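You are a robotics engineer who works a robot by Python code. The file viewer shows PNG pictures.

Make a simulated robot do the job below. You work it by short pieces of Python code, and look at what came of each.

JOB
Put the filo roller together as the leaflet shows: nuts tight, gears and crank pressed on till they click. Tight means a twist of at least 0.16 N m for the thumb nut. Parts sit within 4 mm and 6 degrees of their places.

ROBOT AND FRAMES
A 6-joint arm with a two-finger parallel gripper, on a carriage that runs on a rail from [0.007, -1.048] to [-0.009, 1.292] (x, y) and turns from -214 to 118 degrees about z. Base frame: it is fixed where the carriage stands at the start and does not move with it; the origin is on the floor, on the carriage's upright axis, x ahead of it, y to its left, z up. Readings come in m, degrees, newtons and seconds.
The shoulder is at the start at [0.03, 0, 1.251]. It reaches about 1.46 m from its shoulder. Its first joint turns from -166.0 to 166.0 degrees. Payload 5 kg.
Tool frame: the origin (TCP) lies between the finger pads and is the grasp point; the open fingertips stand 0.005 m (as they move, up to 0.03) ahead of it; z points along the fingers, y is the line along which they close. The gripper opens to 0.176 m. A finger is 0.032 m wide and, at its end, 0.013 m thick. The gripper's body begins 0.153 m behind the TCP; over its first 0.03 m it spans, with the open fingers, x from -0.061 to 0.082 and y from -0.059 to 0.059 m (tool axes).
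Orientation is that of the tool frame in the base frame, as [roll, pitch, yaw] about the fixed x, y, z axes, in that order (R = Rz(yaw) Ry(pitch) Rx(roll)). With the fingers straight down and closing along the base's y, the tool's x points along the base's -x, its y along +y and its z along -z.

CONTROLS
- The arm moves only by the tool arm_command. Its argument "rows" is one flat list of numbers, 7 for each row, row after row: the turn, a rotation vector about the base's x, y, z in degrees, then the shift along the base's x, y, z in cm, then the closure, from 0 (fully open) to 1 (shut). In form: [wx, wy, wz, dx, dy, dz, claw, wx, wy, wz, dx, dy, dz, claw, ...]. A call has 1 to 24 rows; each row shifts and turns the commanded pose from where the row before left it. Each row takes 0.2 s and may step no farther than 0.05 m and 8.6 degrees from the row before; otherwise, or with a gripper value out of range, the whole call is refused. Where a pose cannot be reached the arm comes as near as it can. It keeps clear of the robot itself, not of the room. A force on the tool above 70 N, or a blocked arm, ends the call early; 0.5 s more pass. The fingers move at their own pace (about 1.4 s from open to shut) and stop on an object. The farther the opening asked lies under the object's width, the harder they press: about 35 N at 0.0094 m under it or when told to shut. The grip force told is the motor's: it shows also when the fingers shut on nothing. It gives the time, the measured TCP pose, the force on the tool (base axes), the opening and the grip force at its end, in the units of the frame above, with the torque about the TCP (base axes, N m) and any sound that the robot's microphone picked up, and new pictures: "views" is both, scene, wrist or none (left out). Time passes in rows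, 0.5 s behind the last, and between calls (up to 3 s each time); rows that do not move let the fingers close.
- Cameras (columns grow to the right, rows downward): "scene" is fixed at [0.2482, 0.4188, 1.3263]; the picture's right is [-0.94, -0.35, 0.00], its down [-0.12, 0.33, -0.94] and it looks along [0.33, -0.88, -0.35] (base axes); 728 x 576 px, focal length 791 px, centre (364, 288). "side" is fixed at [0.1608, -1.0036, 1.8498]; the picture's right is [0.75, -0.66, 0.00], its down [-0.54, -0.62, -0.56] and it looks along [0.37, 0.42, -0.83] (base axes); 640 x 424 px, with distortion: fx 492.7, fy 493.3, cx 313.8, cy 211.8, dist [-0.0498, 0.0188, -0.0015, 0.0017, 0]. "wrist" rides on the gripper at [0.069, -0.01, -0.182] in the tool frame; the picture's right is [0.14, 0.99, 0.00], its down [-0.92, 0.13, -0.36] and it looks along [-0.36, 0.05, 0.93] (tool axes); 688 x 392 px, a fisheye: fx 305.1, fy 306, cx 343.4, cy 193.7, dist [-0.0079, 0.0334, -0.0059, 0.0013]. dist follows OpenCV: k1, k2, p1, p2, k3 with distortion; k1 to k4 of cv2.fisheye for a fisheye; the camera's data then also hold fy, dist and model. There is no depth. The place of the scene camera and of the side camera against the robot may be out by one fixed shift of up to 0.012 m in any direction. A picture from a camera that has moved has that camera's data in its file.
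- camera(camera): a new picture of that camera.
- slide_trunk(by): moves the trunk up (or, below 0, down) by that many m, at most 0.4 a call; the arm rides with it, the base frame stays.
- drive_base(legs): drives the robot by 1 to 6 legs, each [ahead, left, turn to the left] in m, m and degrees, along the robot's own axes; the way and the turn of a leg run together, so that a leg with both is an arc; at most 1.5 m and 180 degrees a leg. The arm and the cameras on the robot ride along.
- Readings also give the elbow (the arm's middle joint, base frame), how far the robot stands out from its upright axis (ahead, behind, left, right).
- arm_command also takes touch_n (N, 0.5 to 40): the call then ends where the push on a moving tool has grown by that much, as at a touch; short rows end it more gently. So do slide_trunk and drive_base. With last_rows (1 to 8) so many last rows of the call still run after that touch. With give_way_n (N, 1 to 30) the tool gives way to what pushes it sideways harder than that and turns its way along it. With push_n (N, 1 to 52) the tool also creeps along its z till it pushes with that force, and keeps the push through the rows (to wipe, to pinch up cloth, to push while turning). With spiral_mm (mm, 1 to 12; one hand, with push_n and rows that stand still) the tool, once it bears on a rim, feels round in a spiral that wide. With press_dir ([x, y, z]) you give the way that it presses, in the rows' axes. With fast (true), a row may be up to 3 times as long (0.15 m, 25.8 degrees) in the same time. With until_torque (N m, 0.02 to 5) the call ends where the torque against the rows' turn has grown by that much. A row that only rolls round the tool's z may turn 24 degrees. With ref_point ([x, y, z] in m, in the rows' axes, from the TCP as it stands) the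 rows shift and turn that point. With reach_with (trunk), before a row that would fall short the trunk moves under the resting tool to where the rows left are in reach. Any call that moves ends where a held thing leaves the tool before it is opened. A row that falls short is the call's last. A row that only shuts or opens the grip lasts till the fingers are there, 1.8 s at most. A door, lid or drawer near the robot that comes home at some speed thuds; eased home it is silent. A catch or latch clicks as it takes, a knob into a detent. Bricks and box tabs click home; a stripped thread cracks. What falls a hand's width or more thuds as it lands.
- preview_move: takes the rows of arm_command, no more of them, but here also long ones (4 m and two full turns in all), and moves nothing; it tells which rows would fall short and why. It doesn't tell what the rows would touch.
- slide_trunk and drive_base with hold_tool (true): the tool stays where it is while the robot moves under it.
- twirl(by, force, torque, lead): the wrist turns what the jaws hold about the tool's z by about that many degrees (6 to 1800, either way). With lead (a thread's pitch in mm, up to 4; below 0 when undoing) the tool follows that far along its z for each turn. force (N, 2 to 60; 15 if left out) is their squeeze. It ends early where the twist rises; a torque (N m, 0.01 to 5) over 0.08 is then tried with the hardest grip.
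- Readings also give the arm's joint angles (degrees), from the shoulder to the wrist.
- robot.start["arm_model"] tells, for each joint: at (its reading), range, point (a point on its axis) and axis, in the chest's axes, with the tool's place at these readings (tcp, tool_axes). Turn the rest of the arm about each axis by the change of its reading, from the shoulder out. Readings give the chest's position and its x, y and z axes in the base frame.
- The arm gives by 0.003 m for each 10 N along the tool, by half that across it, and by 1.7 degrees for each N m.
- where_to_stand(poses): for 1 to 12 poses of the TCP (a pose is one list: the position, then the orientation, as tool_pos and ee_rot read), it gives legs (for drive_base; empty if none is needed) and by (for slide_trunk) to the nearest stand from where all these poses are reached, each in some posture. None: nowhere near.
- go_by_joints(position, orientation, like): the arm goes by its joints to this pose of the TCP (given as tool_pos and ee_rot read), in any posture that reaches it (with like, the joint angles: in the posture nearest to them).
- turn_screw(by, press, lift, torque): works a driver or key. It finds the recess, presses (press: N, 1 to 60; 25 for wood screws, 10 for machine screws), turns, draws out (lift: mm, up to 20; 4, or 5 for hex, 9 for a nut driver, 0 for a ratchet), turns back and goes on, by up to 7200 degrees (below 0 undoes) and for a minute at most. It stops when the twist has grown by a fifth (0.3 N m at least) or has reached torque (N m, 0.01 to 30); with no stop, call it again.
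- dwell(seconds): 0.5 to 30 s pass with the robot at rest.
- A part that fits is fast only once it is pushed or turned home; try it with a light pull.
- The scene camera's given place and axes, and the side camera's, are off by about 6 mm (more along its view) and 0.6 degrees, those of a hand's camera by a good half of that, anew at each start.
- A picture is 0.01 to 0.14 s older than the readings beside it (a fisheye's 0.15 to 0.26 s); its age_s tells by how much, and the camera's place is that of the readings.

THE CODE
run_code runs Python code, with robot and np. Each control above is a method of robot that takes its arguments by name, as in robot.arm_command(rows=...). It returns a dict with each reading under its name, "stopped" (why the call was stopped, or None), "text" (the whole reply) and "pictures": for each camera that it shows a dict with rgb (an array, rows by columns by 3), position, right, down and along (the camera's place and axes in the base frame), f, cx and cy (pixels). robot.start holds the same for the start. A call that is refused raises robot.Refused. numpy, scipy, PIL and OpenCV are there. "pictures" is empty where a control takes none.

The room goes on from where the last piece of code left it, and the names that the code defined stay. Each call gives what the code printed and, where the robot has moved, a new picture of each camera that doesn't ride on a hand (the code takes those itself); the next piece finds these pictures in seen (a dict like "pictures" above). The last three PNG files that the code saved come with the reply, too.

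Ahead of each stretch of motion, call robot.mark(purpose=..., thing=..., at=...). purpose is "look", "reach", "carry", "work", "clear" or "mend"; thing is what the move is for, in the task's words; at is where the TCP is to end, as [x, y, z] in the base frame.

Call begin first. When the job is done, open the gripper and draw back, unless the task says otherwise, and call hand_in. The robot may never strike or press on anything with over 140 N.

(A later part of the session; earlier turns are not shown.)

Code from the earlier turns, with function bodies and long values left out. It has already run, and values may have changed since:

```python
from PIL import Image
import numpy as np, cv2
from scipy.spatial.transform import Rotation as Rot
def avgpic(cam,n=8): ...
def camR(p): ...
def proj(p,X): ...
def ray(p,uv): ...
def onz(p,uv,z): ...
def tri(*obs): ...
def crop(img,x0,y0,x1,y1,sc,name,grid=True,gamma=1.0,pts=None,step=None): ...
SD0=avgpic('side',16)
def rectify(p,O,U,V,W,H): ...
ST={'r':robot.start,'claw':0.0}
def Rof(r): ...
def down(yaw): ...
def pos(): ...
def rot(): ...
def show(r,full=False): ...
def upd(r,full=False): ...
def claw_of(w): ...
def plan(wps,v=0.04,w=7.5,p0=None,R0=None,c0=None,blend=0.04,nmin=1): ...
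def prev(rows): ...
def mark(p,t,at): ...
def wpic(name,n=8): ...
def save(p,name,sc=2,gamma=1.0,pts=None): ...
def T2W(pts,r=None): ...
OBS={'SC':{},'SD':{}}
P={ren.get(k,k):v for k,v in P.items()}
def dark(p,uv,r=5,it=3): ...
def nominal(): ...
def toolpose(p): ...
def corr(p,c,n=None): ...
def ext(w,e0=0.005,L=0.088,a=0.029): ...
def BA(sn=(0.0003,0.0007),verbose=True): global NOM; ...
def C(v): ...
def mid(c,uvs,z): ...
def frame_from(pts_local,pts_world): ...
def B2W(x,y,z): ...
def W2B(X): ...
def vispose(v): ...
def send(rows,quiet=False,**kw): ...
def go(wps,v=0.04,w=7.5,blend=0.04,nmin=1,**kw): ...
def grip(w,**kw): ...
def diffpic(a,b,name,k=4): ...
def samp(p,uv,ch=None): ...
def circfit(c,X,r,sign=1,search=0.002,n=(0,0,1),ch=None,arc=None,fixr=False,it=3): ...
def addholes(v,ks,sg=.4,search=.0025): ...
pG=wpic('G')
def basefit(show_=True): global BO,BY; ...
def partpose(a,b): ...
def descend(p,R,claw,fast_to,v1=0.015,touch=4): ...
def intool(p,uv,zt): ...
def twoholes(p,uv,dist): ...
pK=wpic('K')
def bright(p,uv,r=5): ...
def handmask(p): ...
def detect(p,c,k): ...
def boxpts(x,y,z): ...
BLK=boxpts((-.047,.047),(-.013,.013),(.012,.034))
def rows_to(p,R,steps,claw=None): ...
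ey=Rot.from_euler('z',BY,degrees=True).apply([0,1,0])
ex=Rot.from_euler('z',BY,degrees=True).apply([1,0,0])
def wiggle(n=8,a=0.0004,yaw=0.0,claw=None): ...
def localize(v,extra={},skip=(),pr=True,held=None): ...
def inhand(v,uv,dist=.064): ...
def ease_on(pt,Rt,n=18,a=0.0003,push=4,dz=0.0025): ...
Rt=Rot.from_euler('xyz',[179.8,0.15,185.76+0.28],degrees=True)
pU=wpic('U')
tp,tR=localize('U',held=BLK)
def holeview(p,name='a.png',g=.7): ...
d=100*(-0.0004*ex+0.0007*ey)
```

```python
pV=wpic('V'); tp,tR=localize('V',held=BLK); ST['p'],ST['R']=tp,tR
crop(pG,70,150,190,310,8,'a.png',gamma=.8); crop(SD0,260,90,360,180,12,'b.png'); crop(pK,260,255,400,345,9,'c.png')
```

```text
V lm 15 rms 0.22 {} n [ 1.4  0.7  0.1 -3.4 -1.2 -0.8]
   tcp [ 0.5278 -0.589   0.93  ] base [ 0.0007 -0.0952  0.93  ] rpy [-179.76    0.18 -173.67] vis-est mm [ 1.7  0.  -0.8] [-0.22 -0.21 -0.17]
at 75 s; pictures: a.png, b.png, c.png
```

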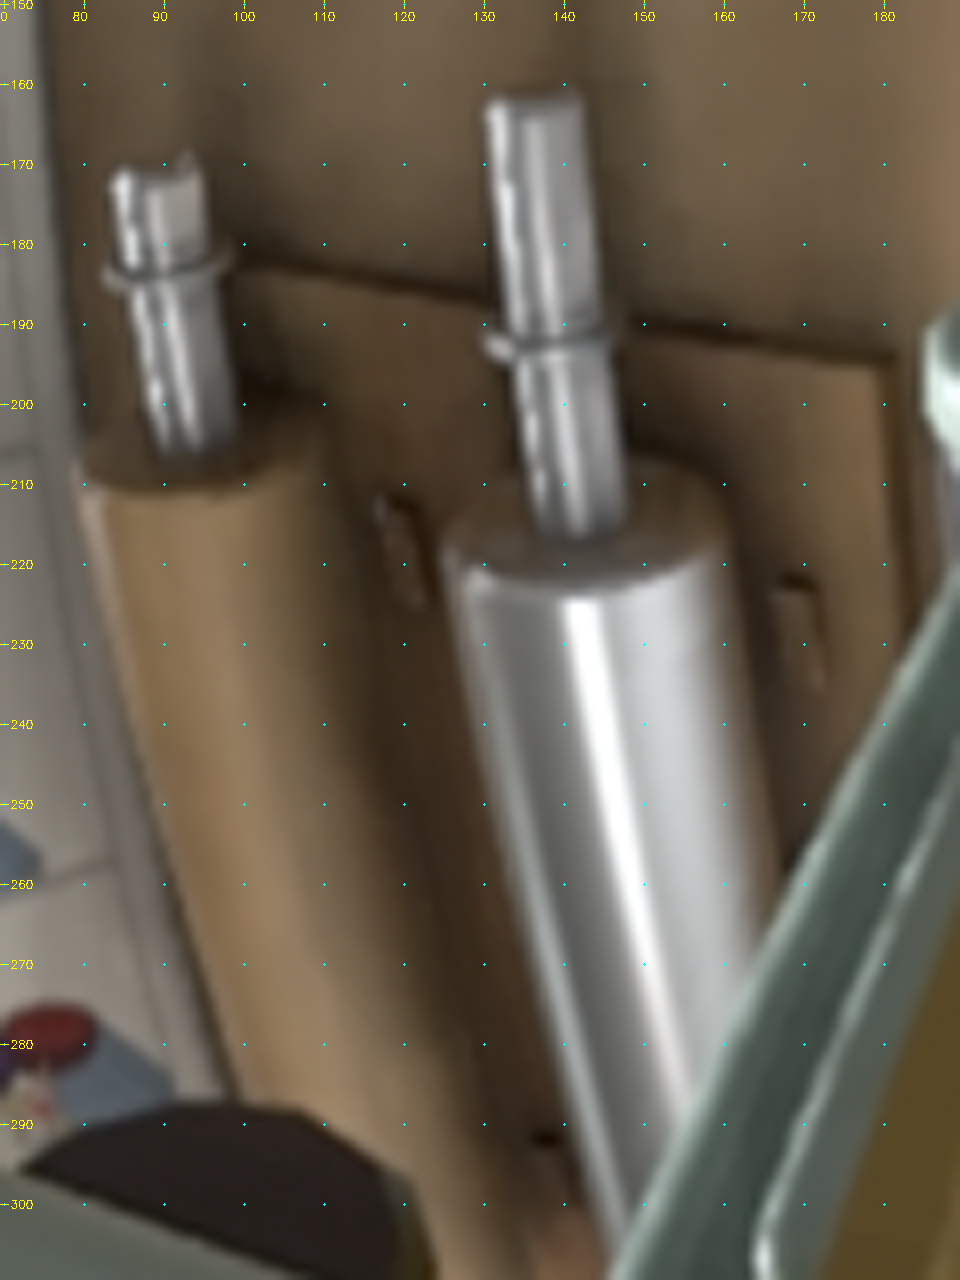

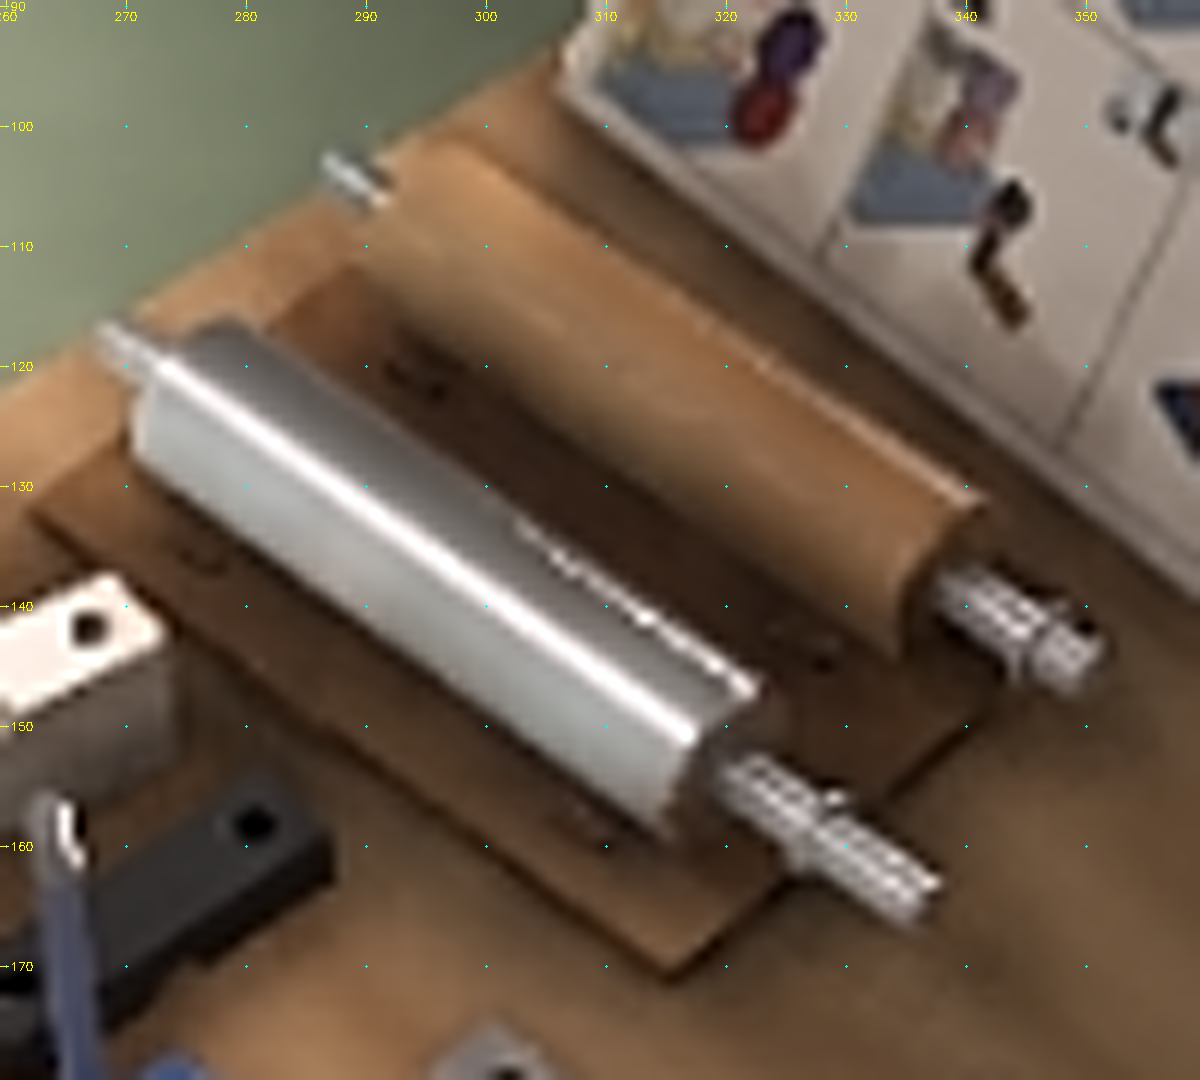

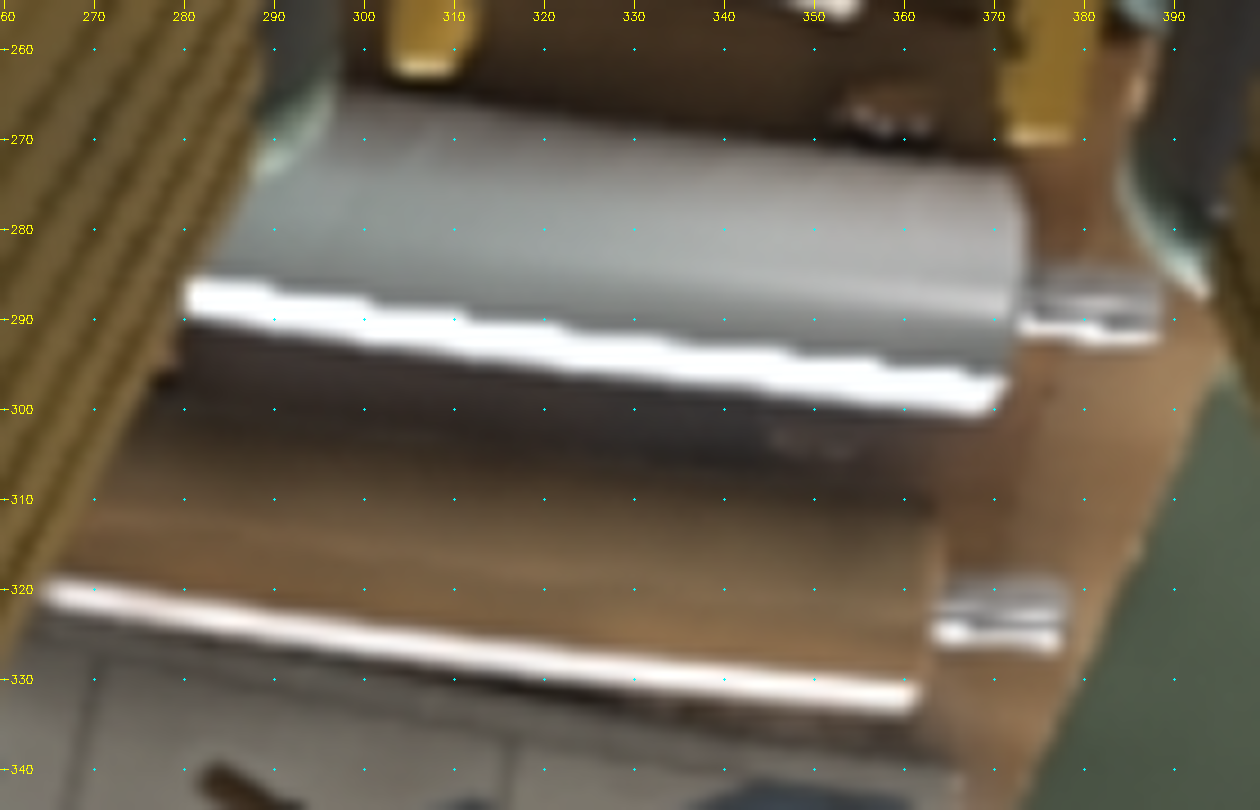

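```python
RO={'s_tip+':{'SC':(169,430.3),'SD':(268.3,117.8),'K':(388,288.8)},'s_body+':{'K':(371.5,286.8),'SC':(181,418.8)},'s_body-':{'G':(142,214.5),'SD':(319.5,153),'B':(222.7,227.5)},
's_col':{'G':(138.2,191.5),'SD':(327.3,158.6),'B':(221.3,212.5)},'s_tip-':{'G':(136.3,161),'SD':(336.3,164.8),'B':(220,194.5),'SC':(255.7,339.7)},
'w_tip+':{'SC':(109,421.8),'SD':(287,103.4),'K':(377.5,323)},'w_body+':{'SC':(122,410.3),'K':(362.5,321.8)},'w_body-':{'G':(94,204.5),'SD':(338,137.7)},'w_col':{'G':(90.3,182.3),'SD':(345.7,142.6)},'w_tip-':{'G':(88.7,169.3),'SD':(350,145)}}
RP={}
for k,o in RO.items():
    X,e=tri(*[(C(v),uv) for v,uv in o.items()]); RP[k]=X; print(k,X,np.abs(e).max())
def distline(c,uv,A,B):
    d=ray(c,uv)[0]; n=np.cross(d,B-A); return abs((A-c['position'])@n/np.linalg.norm(n))
print('radius',[round(distline(C('K'),uv,RP['s_tip+'],RP['s_tip-']),4) for uv in[(340,269.2),(340,298.3),(380,284.3),(380,293)]],[round(distline(C('SC'),uv,RP['w_tip+'],RP['w_tip-']),4) for uv in[(150,364),(170,390.5)]],[round(distline(C('SC'),uv,RP['s_tip+'],RP['s_tip-']),4) for uv in[(200,372),(225,394)]])
print(tri((C('SC'),(206.5,449)),(C('SD'),(262,132.3))))
```

```text
s_tip+ [ 0.691  -0.2064  0.8771] 0.9
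s_body+ [ 0.693  -0.2315  0.8775] 0.2
s_body- [ 0.7106 -0.3944  0.8769] 0.6
s_col [ 0.7125 -0.422   0.879 ] 0.6
s_tip- [ 0.717  -0.4511  0.876 ] 1.2
w_tip+ [ 0.763  -0.1988  0.8773] 0.4
w_body+ [ 0.765  -0.2239  0.8778] 0.1
w_body- [ 0.7808 -0.3881  0.8789] 0.9
w_col [ 0.7842 -0.4139  0.8784] 1.2
w_tip- [ 0.7872 -0.4274  0.8771] 1.7
radius [np.float64(0.0209), np.float64(0.021), np.float64(0.0052), np.float64(0.0076)] [np.float64(0.0183), np.float64(0.0217)] [np.float64(0.0218), np.float64(0.0178)]
(array([ 0.6555, -0.2197,  0.8546]), [array([0.3, 0.2]), array([ 0.1, -0.1])])
at 75 s; pictures: none, as the robot has not moved
```

```python
mark('clear','second brass bearing block',B2W(0,-0.095,1.04))
r=grip(0.038,quiet=True)
sc=np.array([0.7018,-0.313]); sy=6.07
mark('reach','steel roller',(sc[0],sc[1],0.895))
r=go([(B2W(0,-0.095,1.05),down(186),None),((sc[0],sc[1]-0.02,1.045),down(270+sy-10),claw_of(0.056)),((sc[0],sc[1],0.945),down(270+sy),None)],v=0.035,blend=.025)
pW=wpic('W'); tp,tR=localize('W')
save(pW,'a.png',pts=proj(C('W'),[P[k] for k in OBS['W']]+list(RP.values())))
```

```text
time=79.6 tool_pos=[0.6997, -0.3126, 0.947] ee_rot=[179.4, -0.5, -84.2] contact_force=[0.4, 0.5, 0.4] torque=[-0.04, -0.03, -0.01] width=0.0553 grip_force=0.1 stopped= None
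   > joints allow a turn about the tool's z of: [240.0, -90.0]
   reading-est mm [-2.1  0.4  2. ] deg [-0.56  0.55 -0.27]
W lm 10 rms 0.25 {} n [-0.5  0.6  0.7 -0.3  0.1 -1. ]
   tcp [ 0.6996 -0.3116  0.9468] base [0.2012 0.1622 0.9468] rpy [179.52  -0.4  -84.3 ] vis-est mm [-2.2  1.4  1.8] [-0.45  0.43 -0.38]
at 80 s; pictures: scene, side, a.png
```

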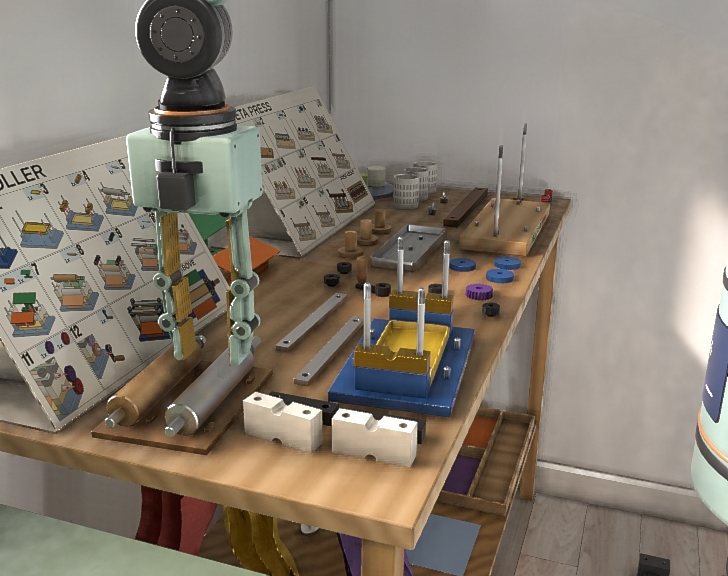

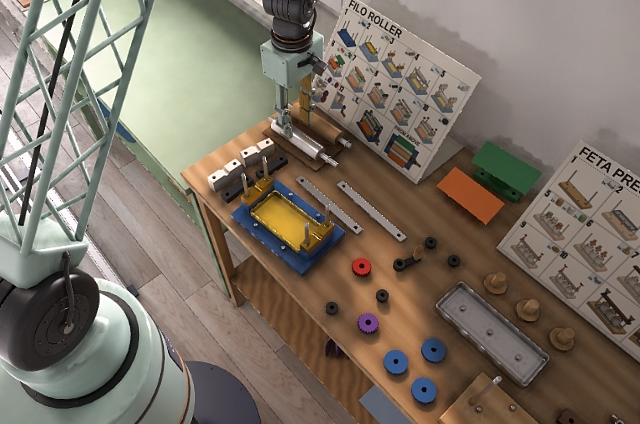

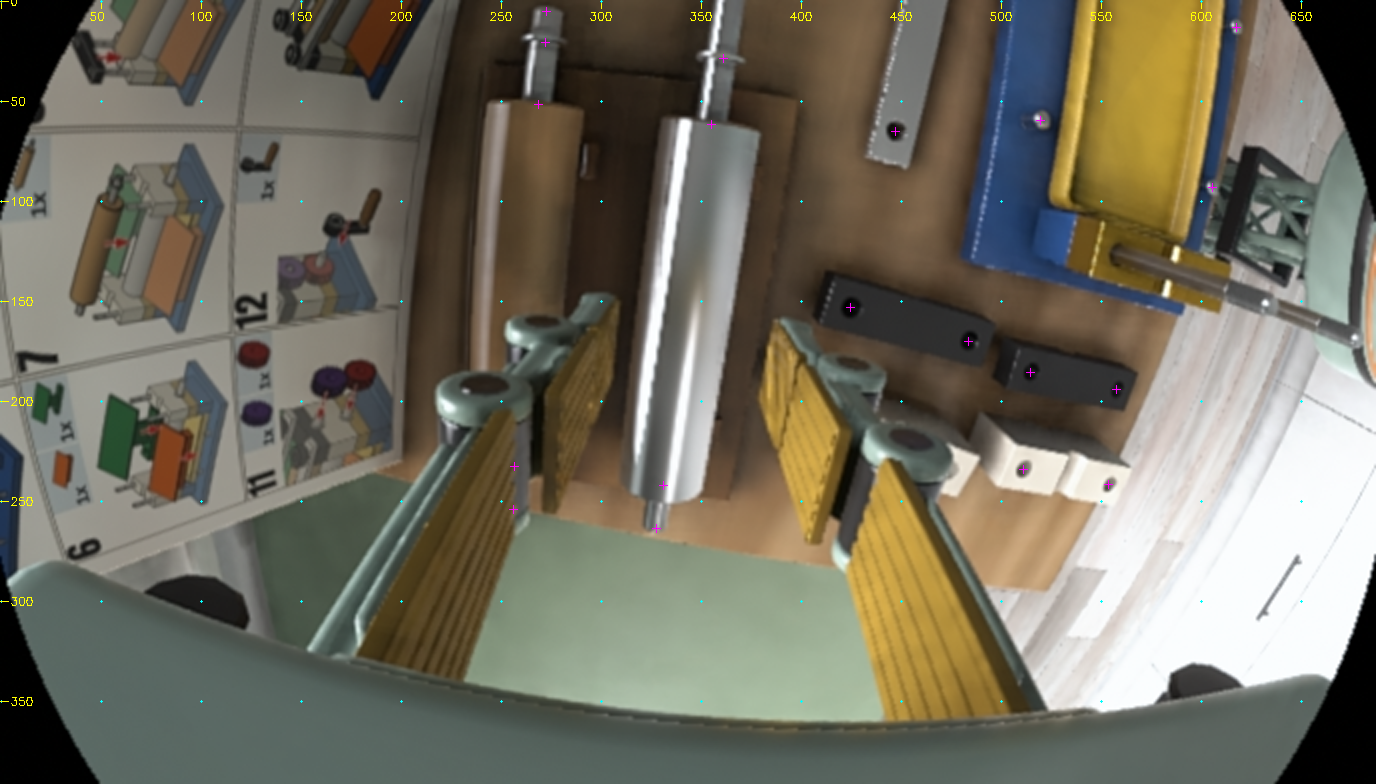

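```python
BL,BR,TR=P['leafBL'],P['leafBR'],P['leafTR']
U=(BR-BL); Vv=(BR-TR)
Image.fromarray(rectify(C('W'),BL-Vv*0.62,U*0.62,Vv*0.62,1300,950)).save('a.png')
crop(pW,230,0,400,90,9,'b.png',gamma=.8)
c=C('W'); za=0.8765
E=onz(c,[(330.5,70),(378,80),(314.5,220),(353,225)],za); print(E, (E[0]+E[1])/2,(E[2]+E[3])/2)
print([round(distline(c,uv,RP['s_tip+'],RP['s_tip-']),4) for uv in[(330.5,70),(378,80),(314.5,220),(353,225)]])
```

```text
[[ 0.7285 -0.3832  0.8765]
 [ 0.6892 -0.3846  0.8765]
 [ 0.7131 -0.2505  0.8765]
 [ 0.6772 -0.2538  0.8765]] [ 0.7088 -0.3839  0.8765] [ 0.6952 -0.2521  0.8765]
[np.float64(0.0186), np.float64(0.0205), np.float64(0.0173), np.float64(0.0185)]
at 80 s; pictures: a.png, b.png
```

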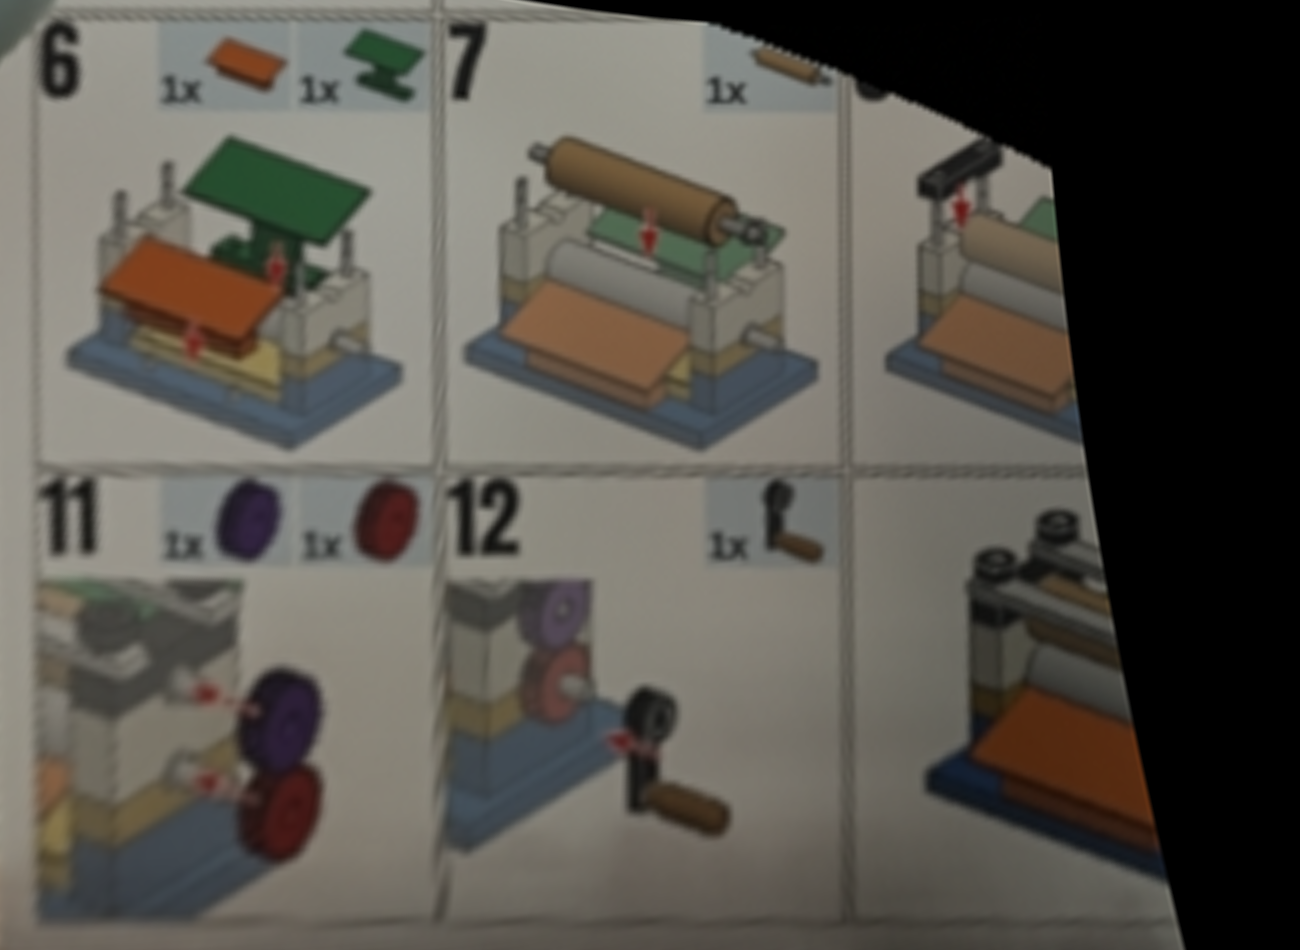

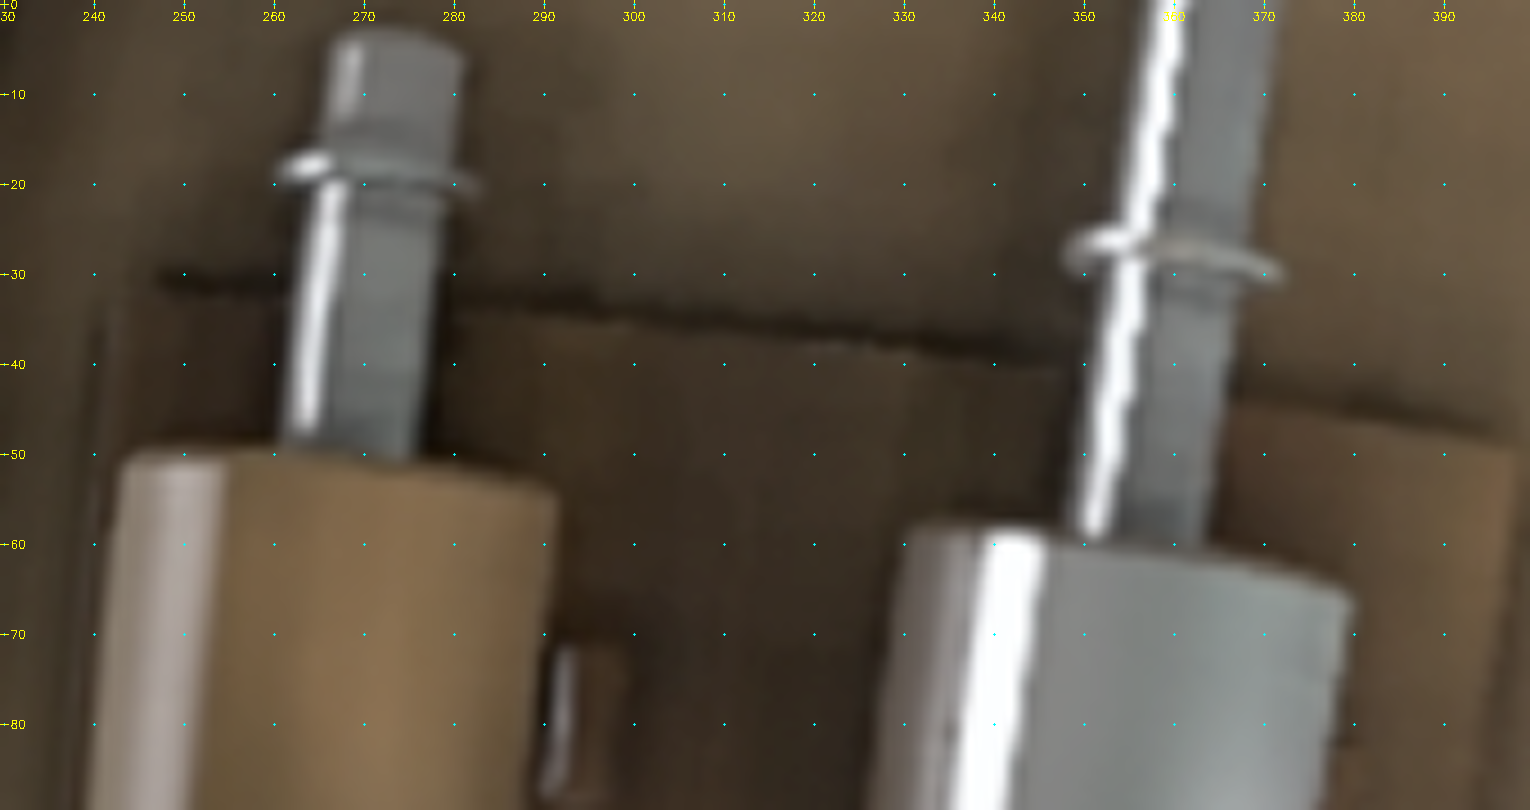

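```python
print(onz(c,[(330.5,58),(379.5,65.5),(348,28),(372,30.5),(243.3,49.8),(291.5,54.3),(260.5,18.5),(283,20.5)],za))
ST['p'],ST['R']=tp,tR
mark('reach','steel roller',(0.7017,-0.3145,0.895))
r=descend((0.7017,-0.3145,0.895),down(276.05),claw_of(0.055),0.03)
assert not r['stopped']
r=grip(0.0); assert 0.034<r['width']<0.043
pX=wpic('X',4)
mark('carry','steel roller',B2W(0,0,0.935))
r=go([((0.7017,-0.3145,0.935),None,None)],v=0.02)
pY=wpic('Y',4)
crop(np.hstack([pX['rgb'][0:320,280:420],pY['rgb'][0:320,280:420]]),0,0,280,320,3,'a.png',gamma=.8,grid=False)
```

```text
[[ 0.7308 -0.3929  0.8765]
 [ 0.691  -0.3966  0.8765]
 [ 0.723  -0.4205  0.8765]
 [ 0.7039 -0.4233  0.8765]
 [ 0.8036 -0.3864  0.8765]
 [ 0.7624 -0.3894  0.8765]
 [ 0.7949 -0.4147  0.8765]
 [ 0.7758 -0.4159  0.8765]]
time=82.1 tool_pos=[0.701, -0.3161, 0.8951] ee_rot=[-179.8, 0.3, -83.8] contact_force=[0.1, -0.2, -0.5] torque=[0.02, 0.0, 0.0] width=0.0553 grip_force=0.1 stopped= None
   > joints allow a turn about the tool's z of: [250.0, -90.0]
   reading-est mm [-0.7 -1.6  0.1] deg [ 0.32 -0.17  0.15]
time=83.2 tool_pos=[0.701, -0.316, 0.8953] ee_rot=[-179.9, 0.3, -83.8] contact_force=[-1.0, 0.1, 0.1] torque=[-0.02, 0.02, -0.02] width=0.0388 grip_force=34.5 stopped= None
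   > mean force: [0.27, -0.02, -0.06]
   > joints allow a turn about the tool's z of: [250.0, -90.0]
   reading-est mm [-0.7 -1.5  0.3] deg [ 0.31 -0.07  0.15]
time=84.5 tool_pos=[0.7011, -0.3163, 0.9342] ee_rot=[-179.9, 0.3, -83.8] contact_force=[0.5, -0.3, -7.0] torque=[0.0, -0.01, 0.02] width=0.0388 grip_force=34.2 stopped= None
   > joints allow a turn about the tool's z of: [250.0, -90.0]
   reading-est mm [-0.6 -1.8 -0.8] deg [ 0.31 -0.07  0.15]
at 84 s; pictures: scene, side, a.png
```

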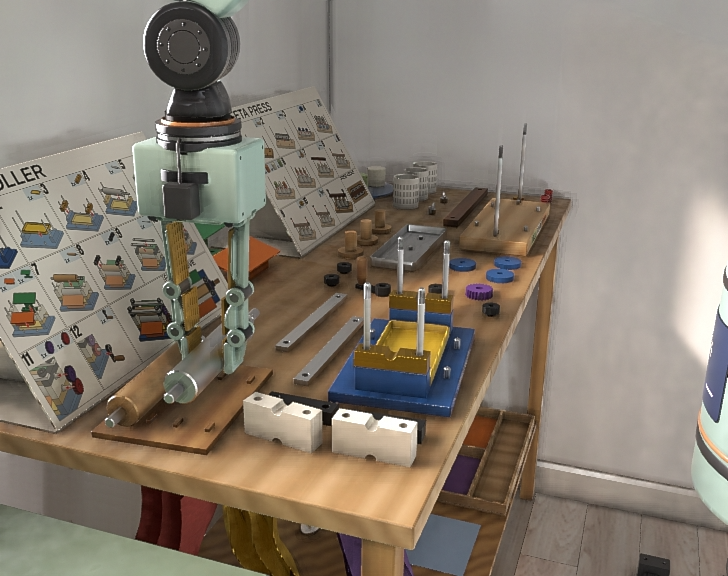

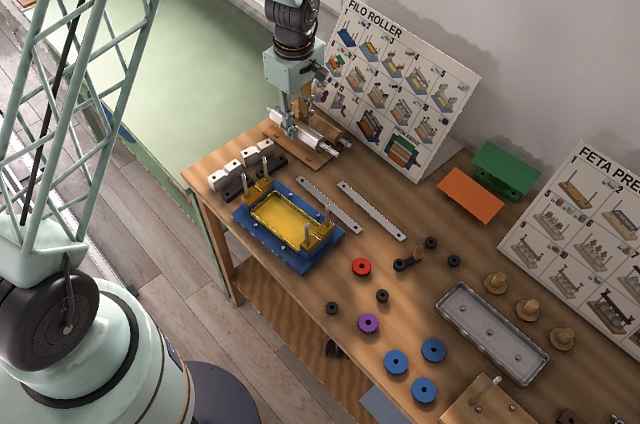

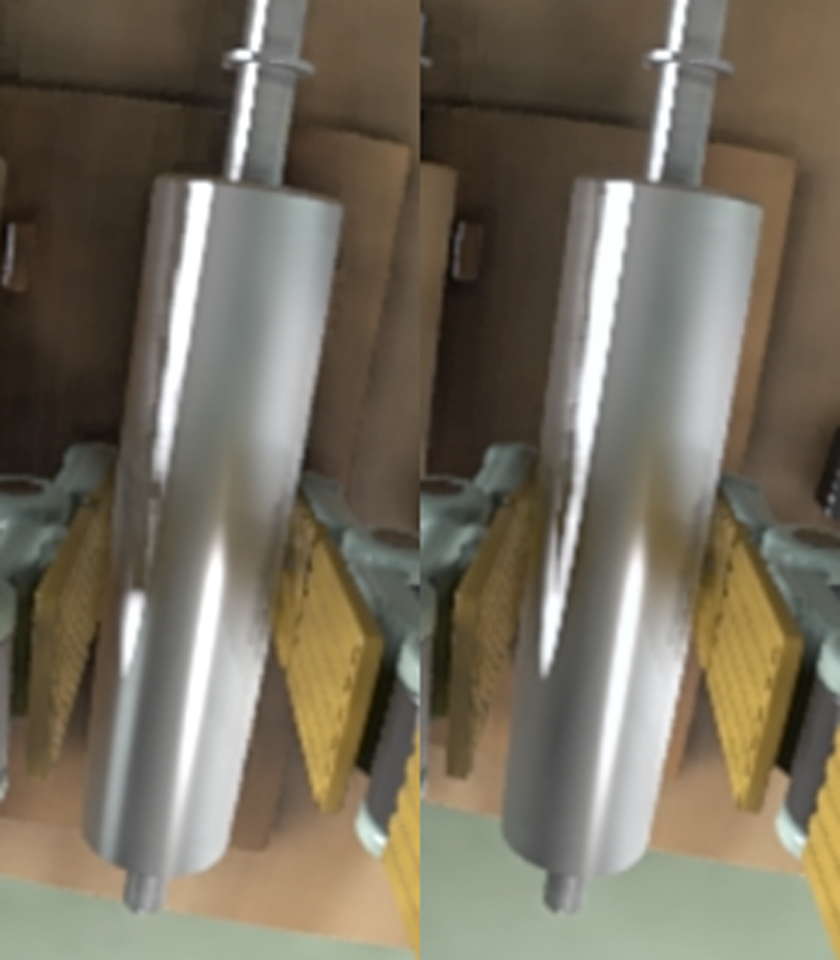

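```python
r=go([((0.695,-0.325,1.06),None,None),(B2W(0.0,0,1.06),down(276.0),None),(B2W(0,0,0.959),None,None)],v=0.03,blend=.035)
ROL=boxpts((-.11,.14),(-.021,.021),(0,.04))
pZ=wpic('Z'); tp,tR=localize('Z',held=ROL)
crop(pZ,280,0,450,110,8,'a.png',gamma=.7); crop(pZ,260,240,400,330,8,'b.png',gamma=.7)
```

```text
time=88.3 tool_pos=[0.5181, -0.4948, 0.959] ee_rot=[-179.9, 0.3, -83.8] contact_force=[-0.5, -1.0, -6.2] torque=[0.0, -0.05, 0.0] width=0.0388 grip_force=34.5 stopped= None
   > joints allow a turn about the tool's z of: [270.0, -90.0]
   reading-est mm [ 1.2 -0.4  0. ] deg [ 0.31 -0.07  0.2 ]
Z lm 8 rms 0.33 {'w1a': [-0.1, 1.1]} n [-0.2  0.4 -0.7  0.4 -0.1  0.7]
   tcp [ 0.5178 -0.4958  0.959 ] base [ 0.0007 -0.0015  0.959 ] rpy [-179.75    0.34  -83.68] vis-est mm [ 0.9 -1.4 -0. ] [ 0.36 -0.21  0.32]
at 88 s; pictures: scene, side, a.png, b.png
```

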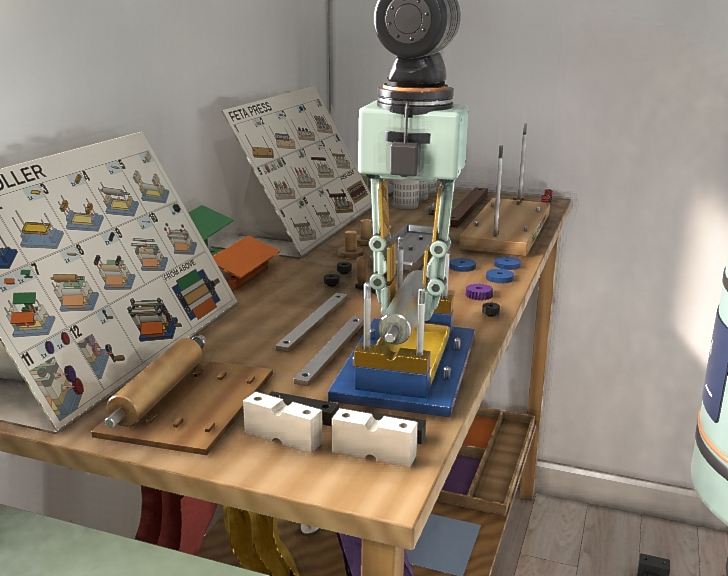

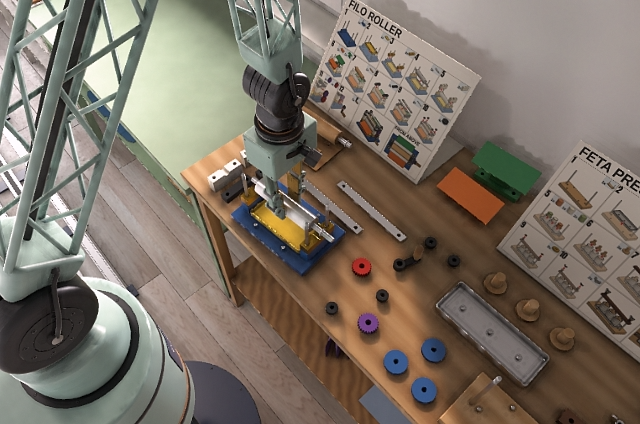

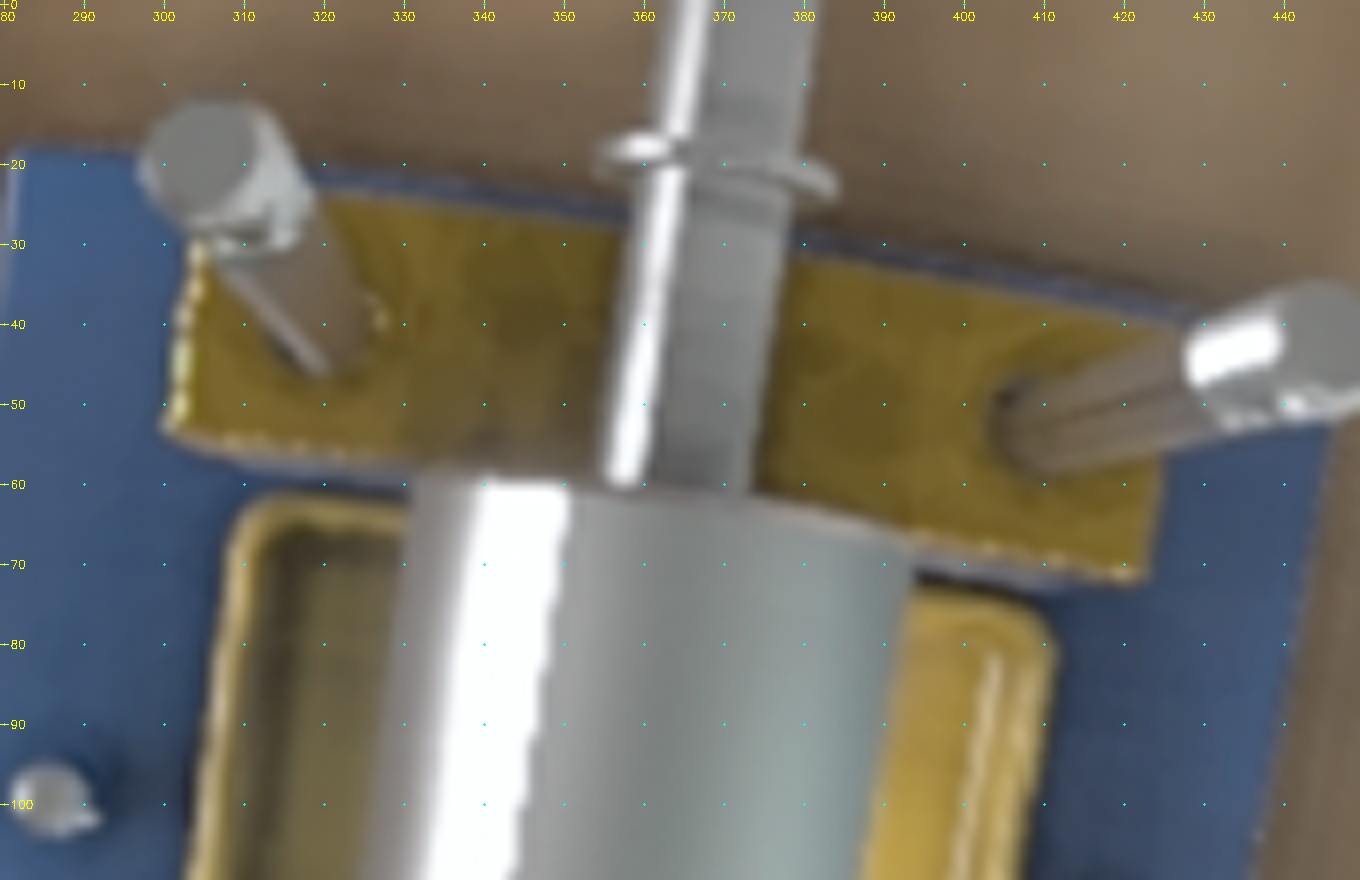

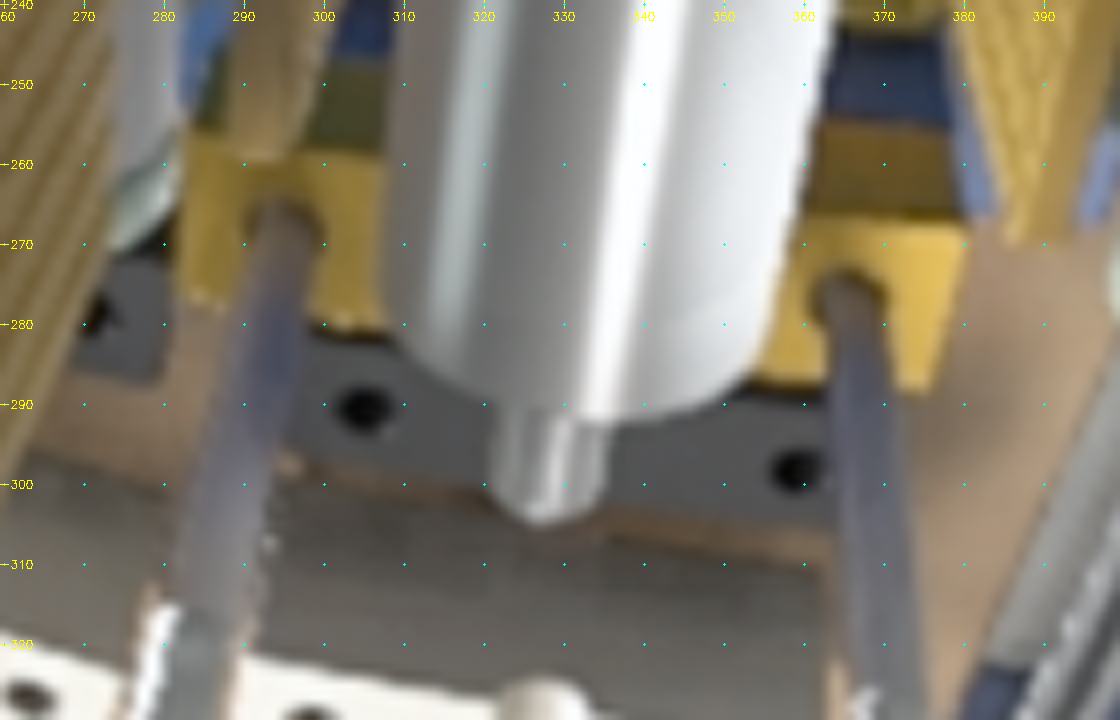

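```python
c=C('Z'); za=tp[2]-(0.8955-0.8765)
print('block',W2B(onz(c,[(300,54.3),(320,56.5),(395,67.5),(423,72.5),(325,23),(355,26.8),(382,31),(425,39.5)],0.9168)).round(4).tolist())
print('roller',W2B(onz(c,[(331,58),(394,67.5),(354,21.2),(384.5,25),(354.5,17.8),(384.5,21.5)],za)).round(4).tolist(), W2B(onz(c,[(362.5,60.7)],za+.0195)))
print('far block',W2B(onz(c,[(283,256.3),(381,268),(281,278),(376,289)],0.9168)).round(4).tolist())
print('far shaft',W2B(onz(c,[(320.8,296),(335.6,297.5)],za)).round(4).tolist(),'far body top',W2B(onz(c,[(331,291.8)],za+.0195)))
```

```text
block [[0.0453, -0.0832, 0.9168], [0.0308, -0.0832, 0.9168], [-0.0234, -0.0834, 0.9168], [-0.0445, -0.0838, 0.9168], [0.0306, -0.1081, 0.9168], [0.0092, -0.1082, 0.9168], [-0.0101, -0.1083, 0.9168], [-0.0419, -0.1084, 0.9168]]
roller [[0.0215, -0.0818, 0.94], [-0.0193, -0.082, 0.94], [0.0105, -0.108, 0.94], [-0.009, -0.1087, 0.94], [0.0105, -0.1103, 0.94], [-0.0086, -0.111, 0.94]] [ 0.0023 -0.0818  0.9595]
far block [[0.0442, 0.0853, 0.9168], [-0.0441, 0.0847, 0.9168], [0.0452, 0.1104, 0.9168], [-0.0445, 0.1095, 0.9168]]
far shaft [[0.0065, 0.1053, 0.94], [-0.0062, 0.105, 0.94]] far body top [-0.0004  0.0826  0.9595]
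at 88 s; pictures: none, as the robot has not moved
```

```python
ST['p'],ST['R']=tp,tR
pt=tp-0.0003*ex-0.0006*ey; pt[2]=0.932
r=send(rows_to(pt,Rot.from_euler('z',-0.15,degrees=True)*tR,[.001,.002]),touch_n=4)
pZ2=wpic('Z2'); tp,tR=localize('Z2',held=ROL)
crop(pZ2,280,0,450,110,6,'a.png',gamma=.7); crop(avgpic('scene',4),340,290,460,400,7,'b.png')
```

```text
time=91.6 tool_pos=[0.5174, -0.4963, 0.9362] ee_rot=[180.0, 0.3, -83.9] contact_force=[-1.3, -0.3, -6.4] torque=[-0.03, -0.1, 0.02] width=0.0388 grip_force=33.9 stopped= stopped in row 14: the force on the tool changed by as much as was asked; the commanded pose now lies on the row's line, as far along as the tool got
   > joints allow a turn about the tool's z of: [360.0, -120.0]
   > stopped in row 14: the force on the tool changed by as much as was asked; the commanded pose now lies on the row's line, as far along as the tool got
   reading-est mm [0. 0. 0.] deg [0. 0. 0.]
Z2 lm 4 rms 0.44 {'pin4': [1.0, 0.4]} n [-2.1 -0.4 -0.5 -0.6  0.2  0.8]
   tcp [ 0.5171 -0.4963  0.9363] base [-0.     -0.0019  0.9363] rpy [179.92   0.24 -83.75] vis-est mm [-0.3  0.   0.1] [-0.06  0.08  0.15]
at 92 s; pictures: scene, side, a.png, b.png
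```

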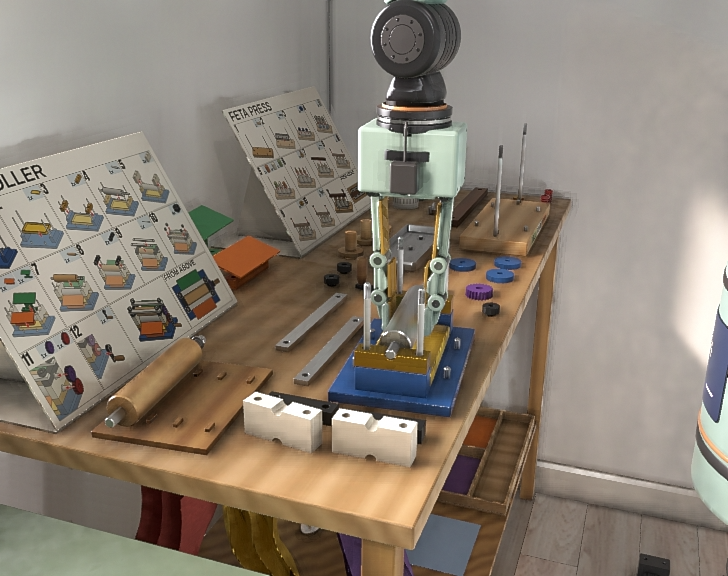

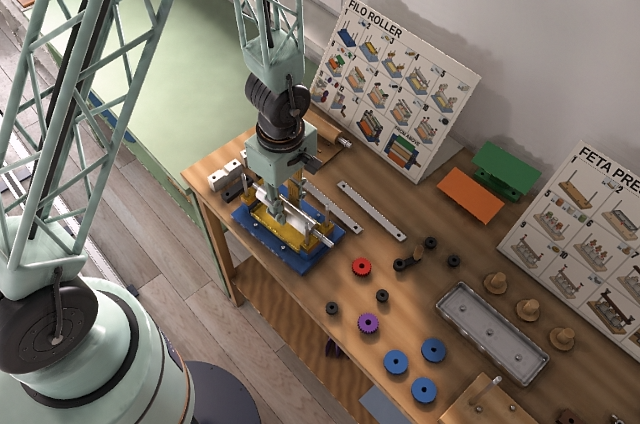

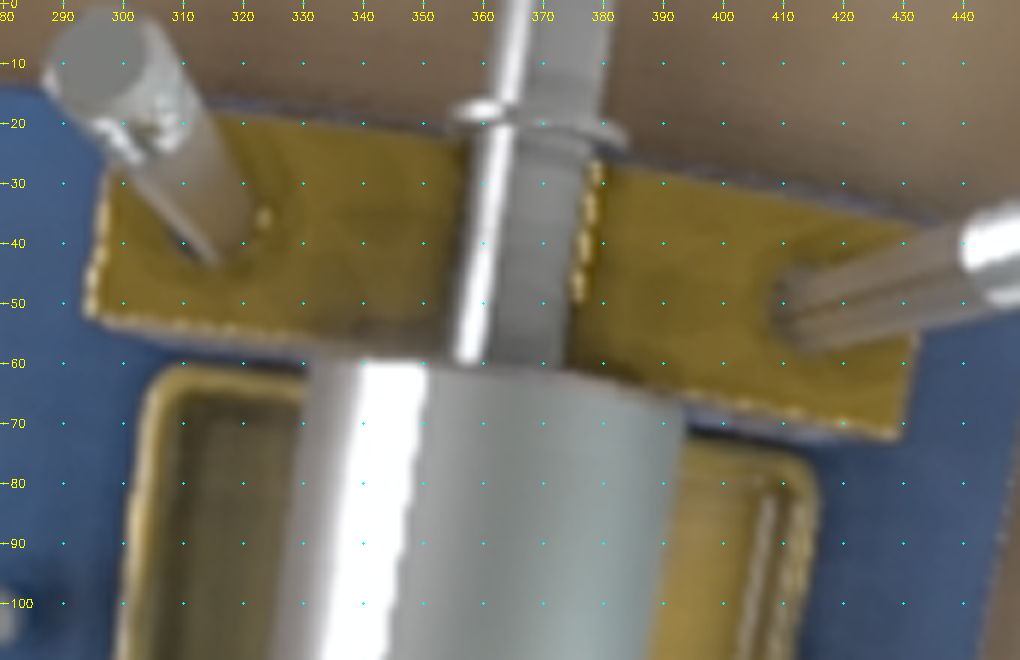

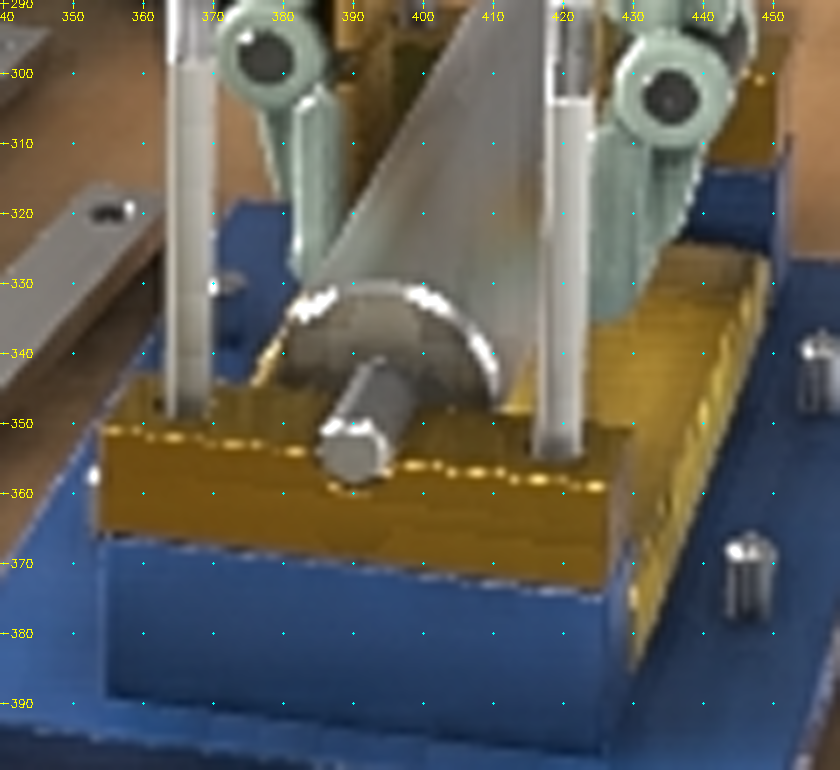

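```python
ST['p'],ST['R']=tp,tR
mark('clear','steel roller',B2W(0,0,1.0))
r=grip(0.054,quiet=True)
g,gy=partpose('w1a','w1b')
mark('reach','white bearing block',(g[0],g[1],0.902))
r=go([(B2W(0,0,0.985),None,None),(B2W(0,0.01,1.055),down(255),claw_of(.05)),((g[0],g[1]-0.03,1.055),down(180+gy+10),claw_of(0.038)),((g[0],g[1],1.0),down(180+gy),None),((g[0],g[1],0.935),None,None)],v=0.035,blend=.03)
p1=wpic('a1',4); tp,tR=localize('a1')
r=upd(robot.dwell(seconds=0.5))
p2=wpic('a2',4); tp,tR=localize('a2'); OBS.pop('a1')
crop(p2,200,70,430,290,3,'a.png',gamma=.8,pts=proj(C('a2'),[P[k] for k in OBS['a2']]))
```

```text
time=96.4 tool_pos=[0.4876, -0.2855, 0.9345] ee_rot=[-179.5, -0.1, -178.7] contact_force=[-0.1, -0.7, -0.2] torque=[-0.02, -0.05, 0.01] width=0.0379 grip_force=0.0 stopped= None
   > joints allow a turn about the tool's z of: [140.0, -210.0]
   reading-est mm [-1.  -0.4 -0.5] deg [-0.5   0.09 -0.23]
a1 lm 11 rms 0.58 {'w1b': [0.2, 0.9], 'k1b': [-0.4, 1.3], 'pin1': [-0.4, -1.4], 'pin4': [-0.4, -1.0]} n [ 0.7  0.7  1.4 -3.1  0.6 -1.1]
   tcp [ 0.4888 -0.2853  0.9357] base [-0.0056  0.211   0.9357] rpy [-179.37    0.06 -178.75] vis-est mm [ 0.2 -0.2  0.7] [-0.63 -0.07 -0.28]
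time=96.9 tool_pos=[0.4878, -0.2854, 0.9344] ee_rot=[-179.5, 0.0, -178.7] contact_force=[0.8, 0.6, -0.7] torque=[0.01, -0.03, -0.02] width=0.0379 grip_force=0.1 stopped= None
   > mean force: [-0.28, 0.17, 0.14]
a2 lm 11 rms 0.42 {'pin1': [-0.1, -1.2], 'pin4': [-0.6, -0.8]} n [ 0.4 -0.1  1.3 -1.8  0.5 -0.7]
   tcp [ 0.4886 -0.2857  0.9353] base [-0.0058  0.2106  0.9353] rpy [-179.5     0.13 -178.72] vis-est mm [ 0.  -0.6  0.3] [-0.5  -0.14 -0.25]
at 97 s; pictures: scene, side, a.png
```

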